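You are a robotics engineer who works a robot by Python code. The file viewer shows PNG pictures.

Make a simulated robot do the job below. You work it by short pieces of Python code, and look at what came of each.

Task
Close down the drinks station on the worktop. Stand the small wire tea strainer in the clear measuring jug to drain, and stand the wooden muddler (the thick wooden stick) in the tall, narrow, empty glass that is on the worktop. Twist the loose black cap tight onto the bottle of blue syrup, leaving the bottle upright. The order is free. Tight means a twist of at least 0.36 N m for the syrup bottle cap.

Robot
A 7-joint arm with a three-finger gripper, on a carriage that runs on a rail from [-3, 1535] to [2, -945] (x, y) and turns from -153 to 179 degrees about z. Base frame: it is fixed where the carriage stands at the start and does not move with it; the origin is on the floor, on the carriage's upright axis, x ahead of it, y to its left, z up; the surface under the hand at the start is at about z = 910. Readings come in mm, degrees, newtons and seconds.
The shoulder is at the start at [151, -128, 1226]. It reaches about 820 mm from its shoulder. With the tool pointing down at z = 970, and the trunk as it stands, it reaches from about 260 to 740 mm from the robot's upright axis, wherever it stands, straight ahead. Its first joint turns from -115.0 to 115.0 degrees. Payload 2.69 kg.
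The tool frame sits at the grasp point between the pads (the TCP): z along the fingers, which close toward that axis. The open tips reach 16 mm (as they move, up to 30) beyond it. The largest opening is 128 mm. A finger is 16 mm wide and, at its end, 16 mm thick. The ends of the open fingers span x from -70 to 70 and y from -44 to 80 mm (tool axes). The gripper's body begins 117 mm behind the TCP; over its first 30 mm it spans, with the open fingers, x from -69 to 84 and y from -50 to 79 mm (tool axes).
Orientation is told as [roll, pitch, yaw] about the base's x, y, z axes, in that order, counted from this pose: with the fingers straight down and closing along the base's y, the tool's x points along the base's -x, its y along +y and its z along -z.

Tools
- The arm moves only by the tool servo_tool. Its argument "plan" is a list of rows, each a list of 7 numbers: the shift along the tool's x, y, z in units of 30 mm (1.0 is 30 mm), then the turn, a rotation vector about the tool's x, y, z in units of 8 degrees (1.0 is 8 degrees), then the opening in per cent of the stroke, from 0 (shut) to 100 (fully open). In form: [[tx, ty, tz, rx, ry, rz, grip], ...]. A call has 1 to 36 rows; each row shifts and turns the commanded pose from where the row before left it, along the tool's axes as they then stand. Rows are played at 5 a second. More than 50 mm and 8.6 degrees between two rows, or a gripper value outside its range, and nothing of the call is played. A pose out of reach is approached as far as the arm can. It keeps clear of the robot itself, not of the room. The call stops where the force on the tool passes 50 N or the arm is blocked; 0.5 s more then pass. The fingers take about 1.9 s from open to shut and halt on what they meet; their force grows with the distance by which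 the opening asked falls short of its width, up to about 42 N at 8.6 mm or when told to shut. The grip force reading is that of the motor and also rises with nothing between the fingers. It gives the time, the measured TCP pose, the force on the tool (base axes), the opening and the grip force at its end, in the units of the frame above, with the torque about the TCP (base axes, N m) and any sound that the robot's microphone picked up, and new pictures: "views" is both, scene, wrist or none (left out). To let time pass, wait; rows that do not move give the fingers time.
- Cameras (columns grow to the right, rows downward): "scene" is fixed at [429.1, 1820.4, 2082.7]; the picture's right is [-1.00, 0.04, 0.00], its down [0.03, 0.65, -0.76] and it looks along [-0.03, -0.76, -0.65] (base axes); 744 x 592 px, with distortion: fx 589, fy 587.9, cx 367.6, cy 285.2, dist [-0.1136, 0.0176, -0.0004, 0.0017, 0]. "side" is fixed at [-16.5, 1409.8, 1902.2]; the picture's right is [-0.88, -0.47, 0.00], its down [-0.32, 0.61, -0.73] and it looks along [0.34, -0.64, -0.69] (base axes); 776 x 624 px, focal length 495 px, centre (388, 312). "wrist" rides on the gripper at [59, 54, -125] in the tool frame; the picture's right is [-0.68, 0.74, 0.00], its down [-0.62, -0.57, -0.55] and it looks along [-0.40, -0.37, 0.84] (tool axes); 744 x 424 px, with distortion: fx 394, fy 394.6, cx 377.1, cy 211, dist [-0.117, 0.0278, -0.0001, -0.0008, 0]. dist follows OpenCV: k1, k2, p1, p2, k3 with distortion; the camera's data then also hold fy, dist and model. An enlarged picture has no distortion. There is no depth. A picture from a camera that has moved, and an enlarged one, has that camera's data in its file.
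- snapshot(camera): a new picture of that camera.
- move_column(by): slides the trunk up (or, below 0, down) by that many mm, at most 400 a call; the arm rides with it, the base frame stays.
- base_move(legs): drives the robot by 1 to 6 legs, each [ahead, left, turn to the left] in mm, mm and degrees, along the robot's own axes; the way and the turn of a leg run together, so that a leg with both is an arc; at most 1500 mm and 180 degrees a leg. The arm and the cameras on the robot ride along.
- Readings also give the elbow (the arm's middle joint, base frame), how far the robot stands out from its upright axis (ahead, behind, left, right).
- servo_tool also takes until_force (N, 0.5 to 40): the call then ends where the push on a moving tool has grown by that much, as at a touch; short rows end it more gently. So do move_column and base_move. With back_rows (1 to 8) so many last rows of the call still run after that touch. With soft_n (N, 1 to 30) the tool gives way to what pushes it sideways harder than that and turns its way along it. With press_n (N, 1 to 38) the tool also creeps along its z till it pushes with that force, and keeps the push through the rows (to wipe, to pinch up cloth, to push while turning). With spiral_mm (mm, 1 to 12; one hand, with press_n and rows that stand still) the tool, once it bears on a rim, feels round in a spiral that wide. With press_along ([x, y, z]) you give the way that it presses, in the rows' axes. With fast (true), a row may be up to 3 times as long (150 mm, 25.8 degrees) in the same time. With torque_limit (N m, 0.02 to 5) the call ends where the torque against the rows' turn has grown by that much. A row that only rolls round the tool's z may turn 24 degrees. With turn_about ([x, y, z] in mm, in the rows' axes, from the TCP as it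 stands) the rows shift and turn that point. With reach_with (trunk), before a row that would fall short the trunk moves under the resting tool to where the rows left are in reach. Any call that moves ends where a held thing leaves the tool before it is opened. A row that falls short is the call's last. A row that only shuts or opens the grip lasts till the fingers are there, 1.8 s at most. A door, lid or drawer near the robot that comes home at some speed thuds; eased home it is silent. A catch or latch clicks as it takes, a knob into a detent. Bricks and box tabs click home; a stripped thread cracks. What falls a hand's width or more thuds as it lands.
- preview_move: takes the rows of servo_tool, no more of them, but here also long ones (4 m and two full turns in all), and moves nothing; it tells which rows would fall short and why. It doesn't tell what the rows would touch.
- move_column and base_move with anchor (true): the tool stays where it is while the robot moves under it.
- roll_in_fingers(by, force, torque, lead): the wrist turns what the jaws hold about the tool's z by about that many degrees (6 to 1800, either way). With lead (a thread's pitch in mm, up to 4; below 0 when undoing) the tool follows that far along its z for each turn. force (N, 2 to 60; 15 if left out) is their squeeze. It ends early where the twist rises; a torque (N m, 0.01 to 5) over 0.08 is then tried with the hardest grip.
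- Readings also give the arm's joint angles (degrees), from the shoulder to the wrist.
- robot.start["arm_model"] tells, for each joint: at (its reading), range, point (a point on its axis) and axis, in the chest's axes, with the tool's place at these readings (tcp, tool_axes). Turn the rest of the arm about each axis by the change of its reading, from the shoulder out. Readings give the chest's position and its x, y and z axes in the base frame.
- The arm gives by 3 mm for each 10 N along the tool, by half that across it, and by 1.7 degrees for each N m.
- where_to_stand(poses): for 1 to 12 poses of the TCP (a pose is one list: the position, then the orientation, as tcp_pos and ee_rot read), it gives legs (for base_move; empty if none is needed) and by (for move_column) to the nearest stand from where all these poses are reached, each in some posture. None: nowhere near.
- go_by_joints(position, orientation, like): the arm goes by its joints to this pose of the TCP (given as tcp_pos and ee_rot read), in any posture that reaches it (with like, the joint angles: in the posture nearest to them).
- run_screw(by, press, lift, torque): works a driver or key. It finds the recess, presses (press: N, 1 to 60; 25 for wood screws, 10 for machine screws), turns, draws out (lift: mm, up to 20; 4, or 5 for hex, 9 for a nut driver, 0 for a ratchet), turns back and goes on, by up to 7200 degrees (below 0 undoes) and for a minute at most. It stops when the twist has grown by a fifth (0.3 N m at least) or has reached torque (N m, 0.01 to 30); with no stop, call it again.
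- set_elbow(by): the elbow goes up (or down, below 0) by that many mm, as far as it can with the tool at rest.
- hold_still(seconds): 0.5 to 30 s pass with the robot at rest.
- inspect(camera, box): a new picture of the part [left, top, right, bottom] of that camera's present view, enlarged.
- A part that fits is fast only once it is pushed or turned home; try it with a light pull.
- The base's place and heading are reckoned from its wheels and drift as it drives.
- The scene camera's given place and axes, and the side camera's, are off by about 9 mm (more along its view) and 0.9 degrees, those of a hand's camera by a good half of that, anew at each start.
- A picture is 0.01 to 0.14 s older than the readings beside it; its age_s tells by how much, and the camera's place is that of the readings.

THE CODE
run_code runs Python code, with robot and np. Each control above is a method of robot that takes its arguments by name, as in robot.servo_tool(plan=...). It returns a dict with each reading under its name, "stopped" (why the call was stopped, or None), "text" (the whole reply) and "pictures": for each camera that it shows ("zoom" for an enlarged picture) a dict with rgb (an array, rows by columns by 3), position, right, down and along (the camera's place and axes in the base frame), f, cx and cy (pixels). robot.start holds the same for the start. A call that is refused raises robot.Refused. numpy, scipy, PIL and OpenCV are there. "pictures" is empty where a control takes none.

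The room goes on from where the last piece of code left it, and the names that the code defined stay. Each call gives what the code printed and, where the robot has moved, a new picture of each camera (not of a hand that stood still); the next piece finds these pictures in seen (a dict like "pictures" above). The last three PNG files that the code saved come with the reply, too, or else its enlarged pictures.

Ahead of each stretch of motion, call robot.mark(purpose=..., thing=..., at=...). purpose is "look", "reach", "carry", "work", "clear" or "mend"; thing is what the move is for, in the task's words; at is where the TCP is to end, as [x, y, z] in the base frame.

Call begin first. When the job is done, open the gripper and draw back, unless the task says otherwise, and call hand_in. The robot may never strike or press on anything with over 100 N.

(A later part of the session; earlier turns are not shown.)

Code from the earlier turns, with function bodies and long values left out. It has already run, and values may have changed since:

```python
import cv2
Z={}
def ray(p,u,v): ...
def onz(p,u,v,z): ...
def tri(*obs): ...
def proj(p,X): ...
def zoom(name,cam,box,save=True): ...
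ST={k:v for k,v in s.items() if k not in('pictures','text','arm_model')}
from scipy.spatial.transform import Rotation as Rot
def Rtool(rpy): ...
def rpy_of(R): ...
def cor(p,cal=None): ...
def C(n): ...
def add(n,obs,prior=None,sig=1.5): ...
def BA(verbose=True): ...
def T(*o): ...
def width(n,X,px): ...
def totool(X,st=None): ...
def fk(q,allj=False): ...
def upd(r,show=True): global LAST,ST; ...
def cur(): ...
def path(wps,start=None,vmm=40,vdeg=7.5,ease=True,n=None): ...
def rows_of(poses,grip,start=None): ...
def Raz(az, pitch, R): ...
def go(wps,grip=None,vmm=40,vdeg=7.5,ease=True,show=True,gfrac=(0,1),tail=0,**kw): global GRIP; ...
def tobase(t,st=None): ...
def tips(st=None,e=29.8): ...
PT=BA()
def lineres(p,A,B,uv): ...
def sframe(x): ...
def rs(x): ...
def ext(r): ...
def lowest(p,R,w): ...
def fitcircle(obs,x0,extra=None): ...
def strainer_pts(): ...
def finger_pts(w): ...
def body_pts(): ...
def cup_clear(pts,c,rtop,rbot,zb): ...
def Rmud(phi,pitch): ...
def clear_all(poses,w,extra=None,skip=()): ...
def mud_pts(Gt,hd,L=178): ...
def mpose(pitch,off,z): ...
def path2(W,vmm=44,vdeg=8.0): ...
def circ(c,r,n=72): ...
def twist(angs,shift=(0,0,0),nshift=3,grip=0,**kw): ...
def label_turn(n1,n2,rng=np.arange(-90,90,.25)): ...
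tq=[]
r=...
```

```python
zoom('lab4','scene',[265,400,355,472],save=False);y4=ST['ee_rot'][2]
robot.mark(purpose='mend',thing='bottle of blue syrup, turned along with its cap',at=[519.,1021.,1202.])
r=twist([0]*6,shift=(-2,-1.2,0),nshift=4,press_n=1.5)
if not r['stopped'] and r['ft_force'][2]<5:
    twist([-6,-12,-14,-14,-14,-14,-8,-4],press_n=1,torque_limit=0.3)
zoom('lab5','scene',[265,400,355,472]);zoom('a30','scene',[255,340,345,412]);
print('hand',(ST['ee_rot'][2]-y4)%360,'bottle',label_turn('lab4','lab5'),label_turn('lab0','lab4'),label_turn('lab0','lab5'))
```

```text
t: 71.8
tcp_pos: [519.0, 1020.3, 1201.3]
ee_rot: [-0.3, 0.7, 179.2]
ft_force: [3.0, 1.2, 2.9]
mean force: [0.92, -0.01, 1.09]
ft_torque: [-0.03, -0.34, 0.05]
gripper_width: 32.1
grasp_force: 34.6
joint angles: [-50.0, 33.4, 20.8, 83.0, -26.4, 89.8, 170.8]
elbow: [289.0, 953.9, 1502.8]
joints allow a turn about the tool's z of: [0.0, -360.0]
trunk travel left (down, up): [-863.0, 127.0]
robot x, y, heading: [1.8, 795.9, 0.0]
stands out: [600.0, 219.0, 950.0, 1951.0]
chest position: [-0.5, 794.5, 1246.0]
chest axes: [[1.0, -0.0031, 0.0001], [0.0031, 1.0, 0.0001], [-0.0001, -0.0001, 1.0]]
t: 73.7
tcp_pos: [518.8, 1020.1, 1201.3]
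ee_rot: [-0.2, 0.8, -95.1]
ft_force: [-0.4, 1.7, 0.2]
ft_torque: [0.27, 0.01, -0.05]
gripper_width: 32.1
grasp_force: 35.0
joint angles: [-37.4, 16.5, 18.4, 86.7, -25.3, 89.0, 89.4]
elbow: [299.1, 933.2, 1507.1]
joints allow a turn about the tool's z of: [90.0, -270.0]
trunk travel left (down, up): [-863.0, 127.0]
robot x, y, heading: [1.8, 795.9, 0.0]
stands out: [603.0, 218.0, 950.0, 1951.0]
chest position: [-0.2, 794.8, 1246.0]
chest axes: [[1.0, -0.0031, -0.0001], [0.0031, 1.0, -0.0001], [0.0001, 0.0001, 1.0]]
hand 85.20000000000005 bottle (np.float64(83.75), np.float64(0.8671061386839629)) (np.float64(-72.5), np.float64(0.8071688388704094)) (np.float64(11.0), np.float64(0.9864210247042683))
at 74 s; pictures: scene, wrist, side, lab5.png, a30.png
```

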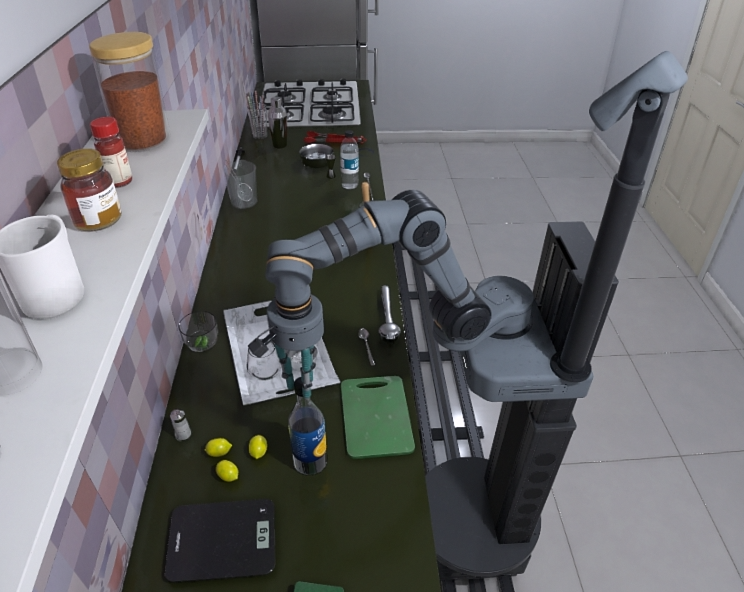

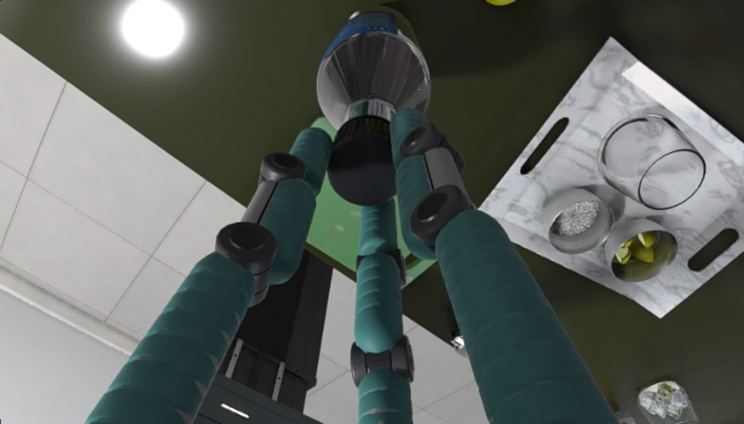

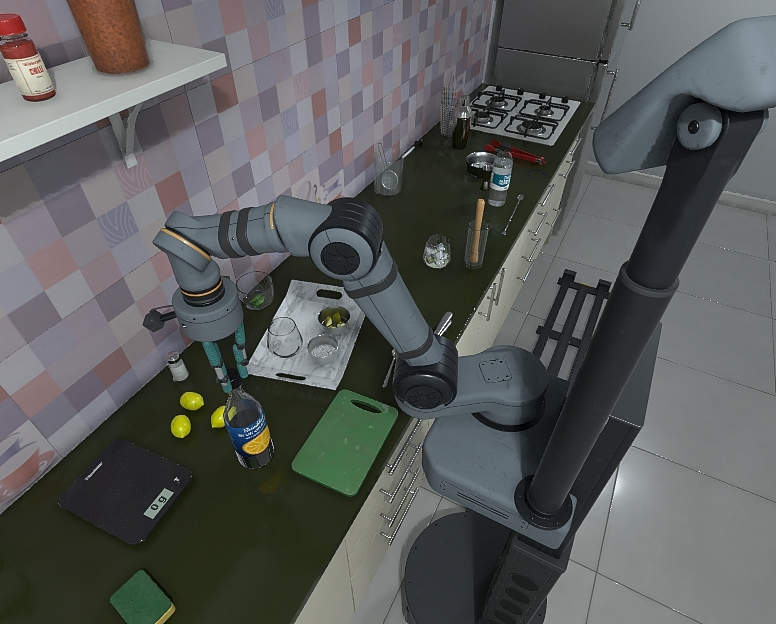

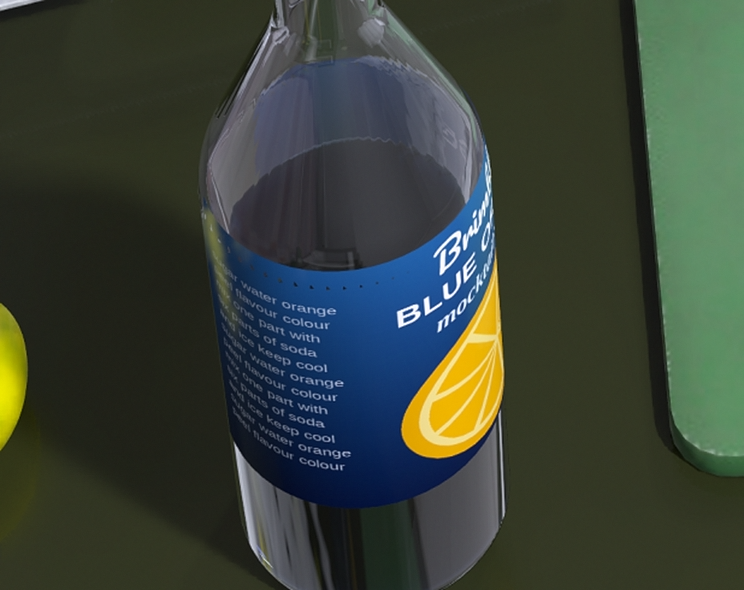

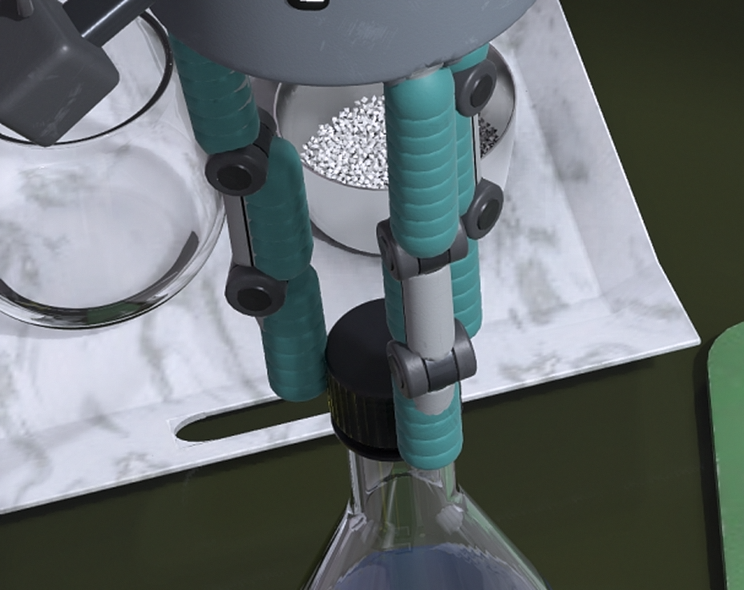

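```python
y5=ST['ee_rot'][2]
robot.mark(purpose='work',thing='loose black cap on the bottle of blue syrup',at=[519.,1020.,1201.])
r=twist([0]*6,shift=(1.8,1.6,0),nshift=4,press_n=38)
if not r['stopped'] and 30<r['ft_force'][2]<41:
    twist([1,2,3,3,3,3],shift=(0.3,0.3,-1.6),nshift=2,torque_limit=0.62)
zoom('lab6','scene',[265,400,355,472]);
print('hand',(ST['ee_rot'][2]-y5),'bottle',label_turn('lab5','lab6'),label_turn('lab0','lab6'))
```

```text
t: 75.0
tcp_pos: [518.5, 1020.2, 1201.2]
ee_rot: [0.1, 0.9, -95.2]
ft_force: [-0.4, -0.3, 38.8]
mean force: [-0.18, 0.01, 38.4]
ft_torque: [0.14, 0.41, -0.02]
gripper_width: 32.1
grasp_force: 35.1
joint angles: [-37.4, 16.4, 19.1, 86.2, -25.2, 88.6, 89.8]
elbow: [301.5, 936.9, 1507.5]
joints allow a turn about the tool's z of: [90.0, -280.0]
trunk travel left (down, up): [-863.0, 127.0]
robot x, y, heading: [1.8, 795.9, 0.0]
stands out: [602.0, 218.0, 950.0, 1951.0]
chest position: [-5.5, 793.5, 1246.8]
chest axes: [[1.0, -0.0031, 0.0031], [0.0031, 1.0, 0.0014], [-0.0031, -0.0014, 1.0]]
t: 77.5
tcp_pos: [519.5, 1020.7, 1201.4]
ee_rot: [0.5, 0.7, -109.0]
ft_force: [-2.0, -0.3, 38.6]
ft_torque: [-0.2, 0.1, 0.44]
gripper_width: 32.1
grasp_force: 35.3
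joint angles: [-39.6, 19.0, 19.3, 85.9, -25.7, 88.3, 103.6]
elbow: [303.3, 939.5, 1506.9]
joints allow a turn about the tool's z of: [70.0, -290.0]
trunk travel left (down, up): [-863.0, 127.0]
robot x, y, heading: [1.8, 795.9, 0.0]
stands out: [612.0, 219.0, 950.0, 1951.0]
chest position: [-5.8, 793.5, 1246.8]
chest axes: [[1.0, -0.0031, 0.0033], [0.0031, 1.0, 0.0015], [-0.0033, -0.0014, 1.0]]
hand -13.900000000000006 bottle (np.float64(-11.75), np.float64(0.9436788996458022)) (np.float64(-0.75), np.float64(0.9518590533818622))
at 77 s; pictures: scene, wrist, side, lab6.png
```

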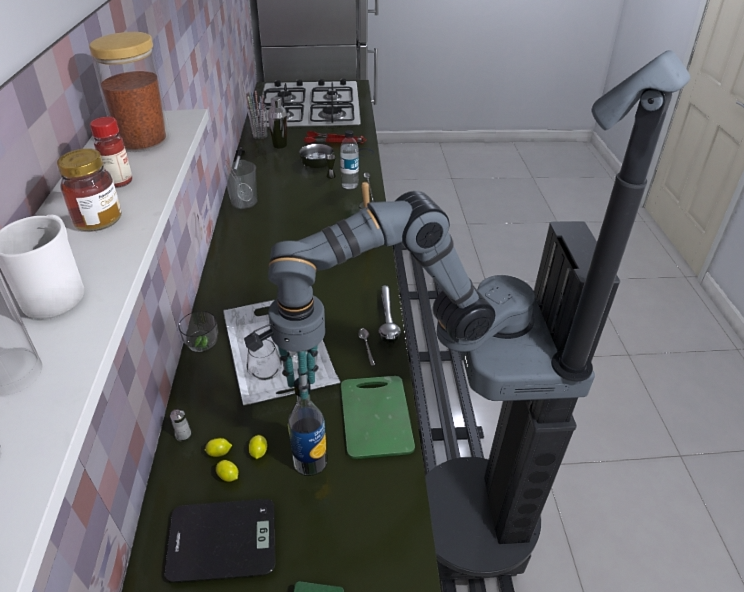

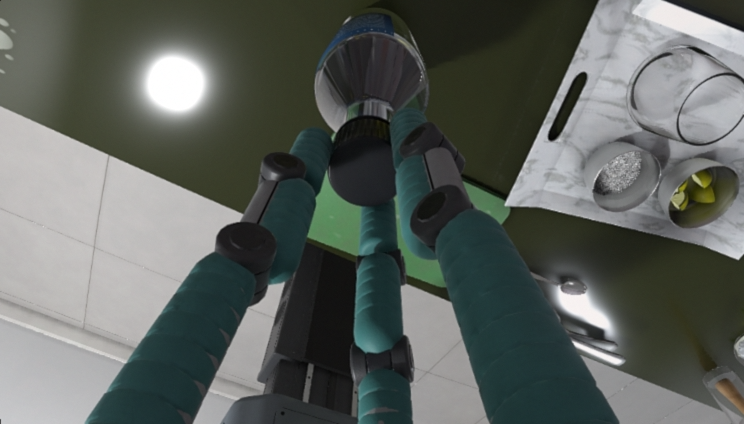

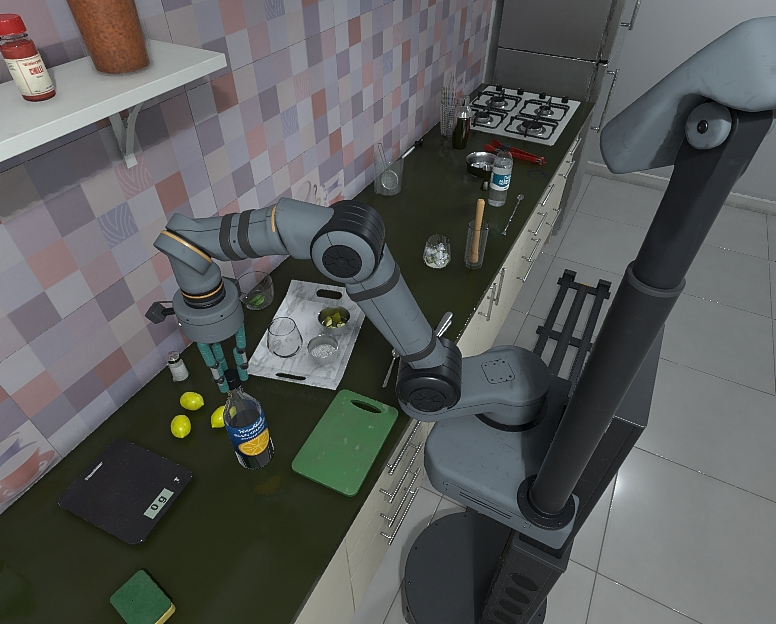

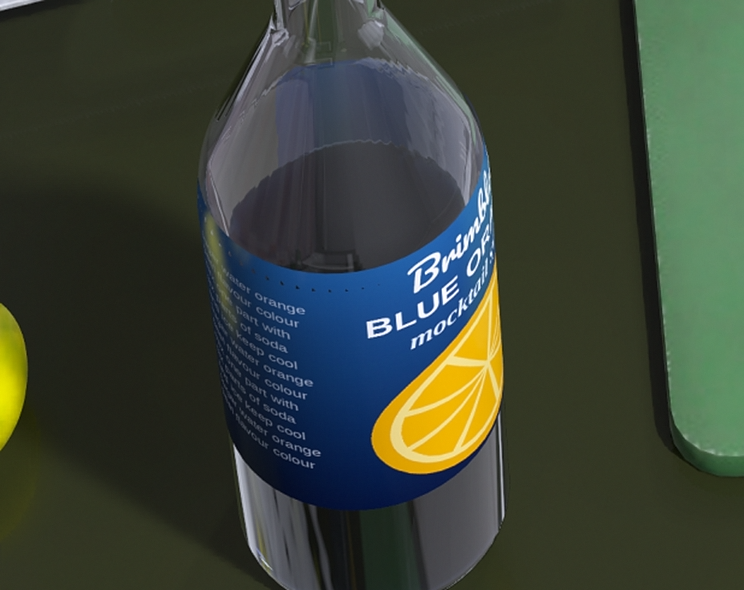

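```python
robot.mark(purpose='clear',thing='bottle of blue syrup with its cap',at=[450.,975.,1295.])
r=twist([0]*6,shift=(-3.2,-1.8,0),nshift=4,press_n=1)
if not r['stopped'] and r['ft_force'][2]<5:
    p0,R_=cur()
    ps=[(p0,R_)]*2+path([(p0+[-1,-1,55],R_),(np.array([450,975,1295.]),R_)],vmm=28)
    pv=robot.preview_move(plan=rows_of(ps,50))['text'];print(pv)
    if pv=='every row is in reach':
        g=[40,52]+list(np.linspace(60,100,len(ps)-2))
        upd(robot.servo_tool(plan=rows_of(ps,g)));GRIP=100
zoom('a31','scene',[245,370,380,480]);zoom('b31','side',[195,355,275,419]);zoom('a32','scene',[200,130,400,290]);
```

```text
t: 78.8
tcp_pos: [518.4, 1021.2, 1201.0]
ee_rot: [0.4, 0.7, -109.9]
ft_force: [2.0, 0.7, 1.6]
mean force: [1.82, 1.12, 0.74]
ft_torque: [0.09, -0.4, 0.07]
gripper_width: 32.1
grasp_force: 35.2
joint angles: [-39.9, 19.5, 18.0, 87.3, -25.5, 88.0, 104.4]
elbow: [295.4, 937.0, 1510.0]
joints allow a turn about the tool's z of: [80.0, -290.0]
trunk travel left (down, up): [-863.0, 127.0]
robot x, y, heading: [1.8, 795.9, 0.0]
stands out: [612.0, 219.0, 950.0, 1951.0]
chest position: [-0.3, 795.3, 1247.1]
chest axes: [[1.0, -0.0031, -0.0002], [0.0031, 1.0, -0.0001], [0.0002, 0.0001, 1.0]]
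every row is in reach
t: 82.1
tcp_pos: [449.4, 975.2, 1294.3]
ee_rot: [0.2, 0.3, -110.0]
ft_force: [-0.1, -0.1, 0.3]
ft_torque: [0.01, 0.03, -0.03]
gripper_width: 127.9
grasp_force: 0.2
joint angles: [-35.6, 16.8, 1.9, 86.5, -36.1, 111.4, 92.3]
elbow: [228.6, 897.2, 1531.0]
joints allow a turn about the tool's z of: [90.0, -280.0]
trunk travel left (down, up): [-863.0, 127.0]
robot x, y, heading: [1.8, 795.9, 0.0]
stands out: [546.0, 219.0, 950.0, 1951.0]
chest position: [-0.4, 795.2, 1247.1]
chest axes: [[1.0, -0.0031, -0.0001], [0.0031, 1.0, 0.0001], [0.0001, -0.0001, 1.0]]
at 82 s; pictures: scene, wrist, side, a31.png, b31.png, a32.png
```

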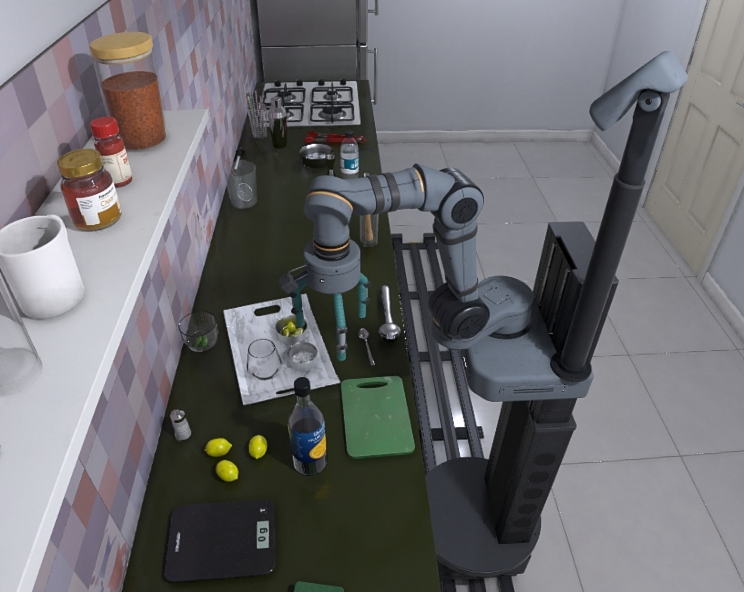

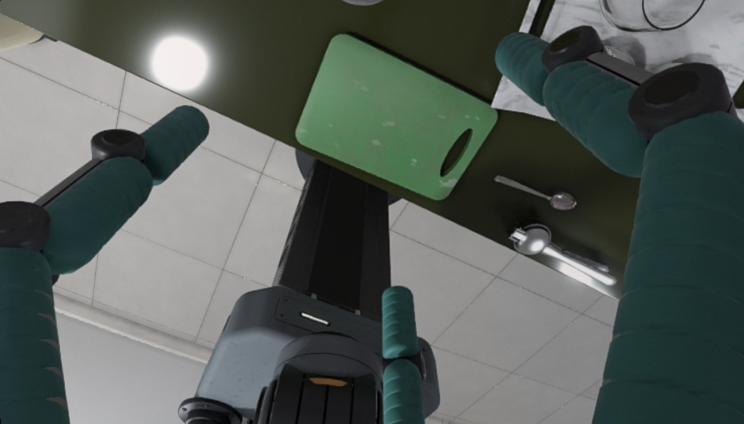

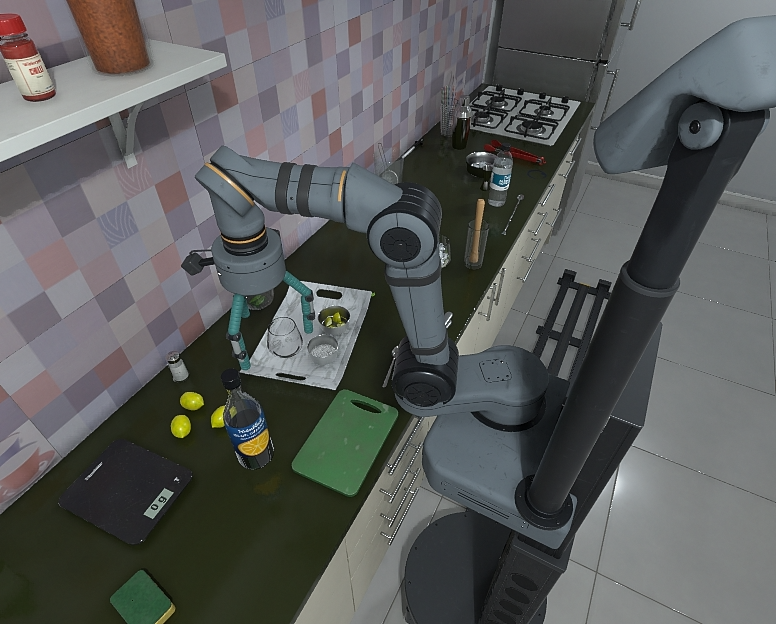

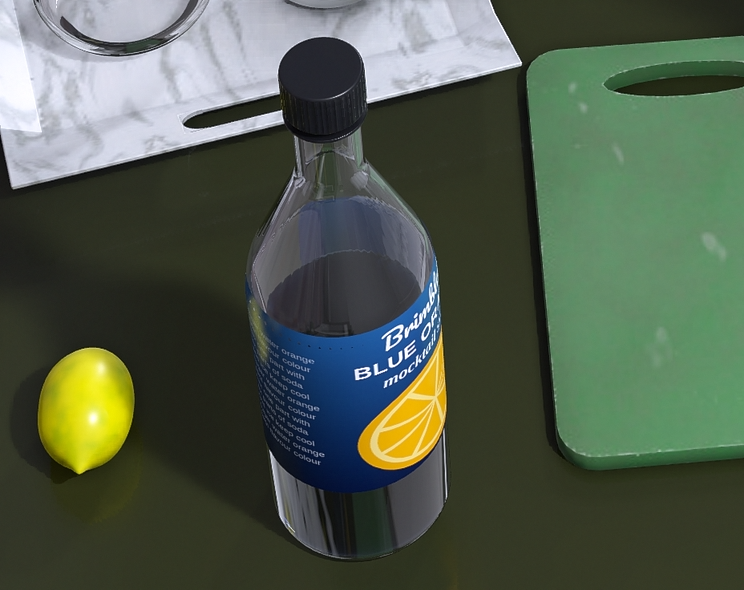

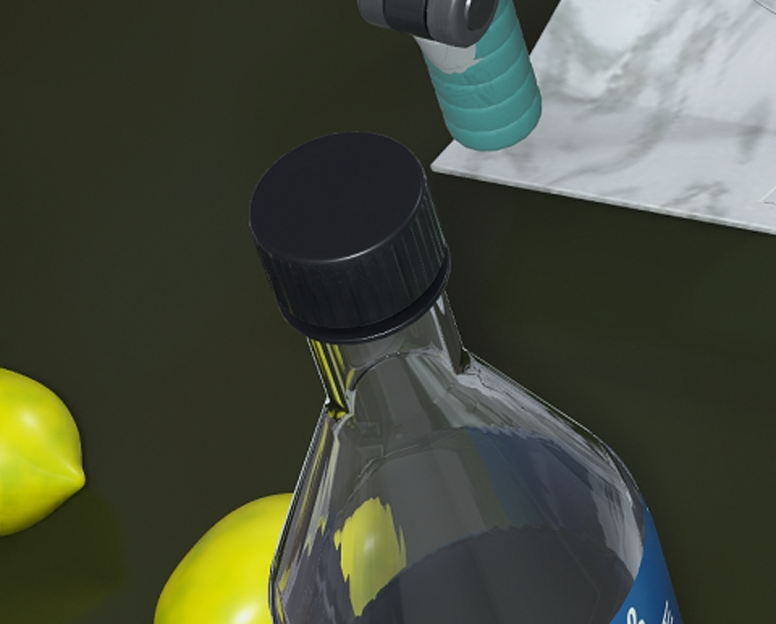

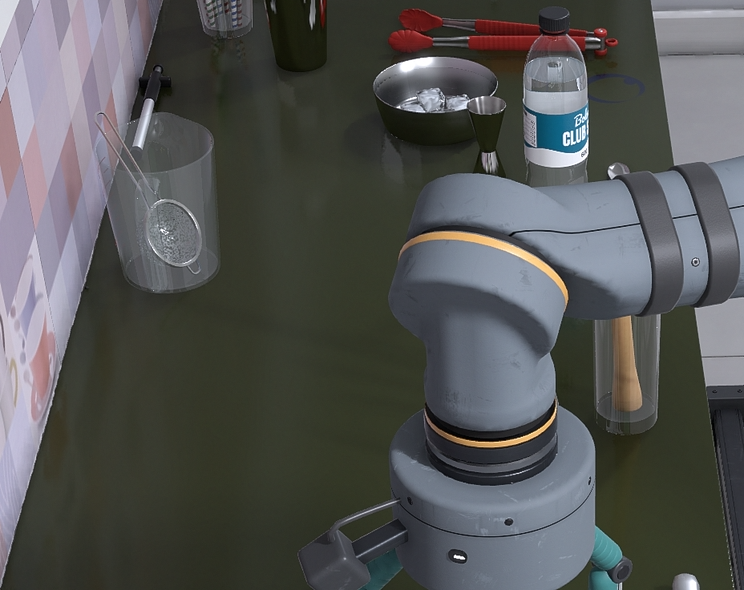

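```python
print('cap top',T(('a31',321,68),('b31',338,197)),'lip',PT['btop'])
zoom('b32','side',[430,140,580,280]);zoom('a33','scene',[200,140,290,212]);
```

```text
cap top (array([ 520.3, 1022.4, 1186.5]), [0.1, 0.1]) lip [ 520.74 1021.94 1183.46]
at 82 s; pictures: b32.png, a33.png
```

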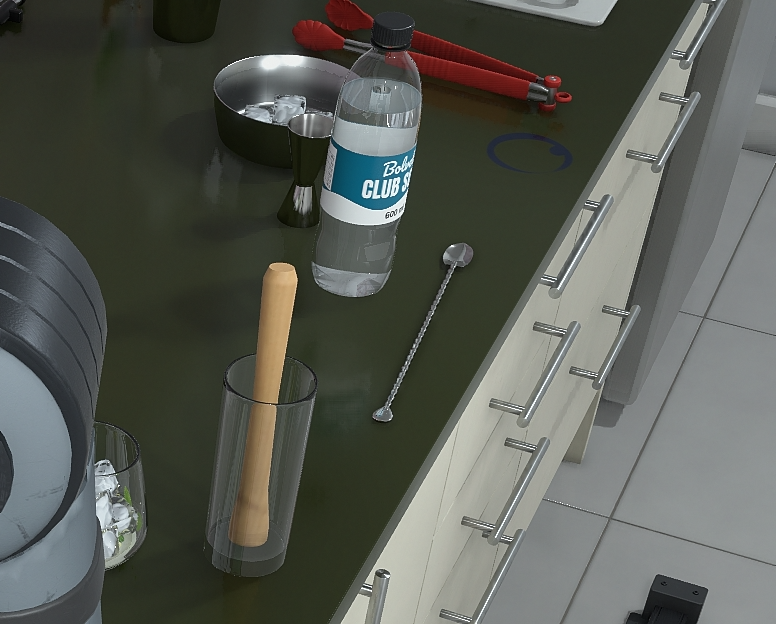

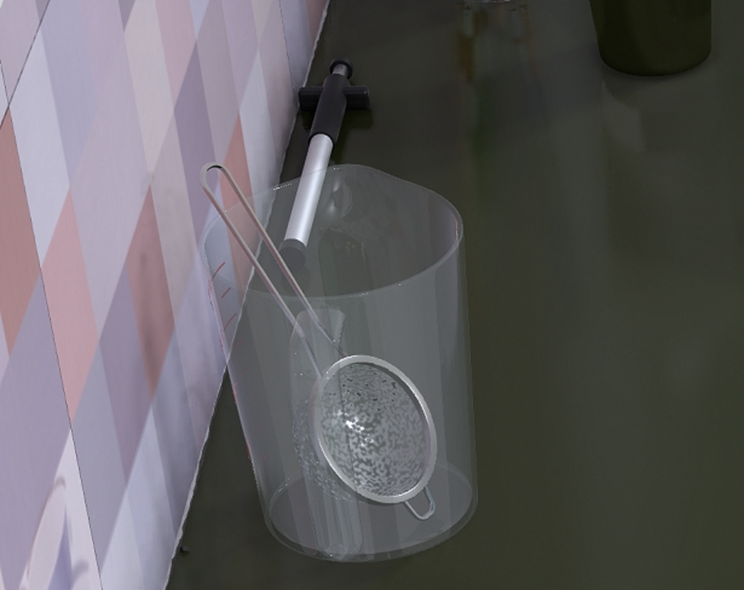

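Request:
hand_in()

```text
Handed in.
```

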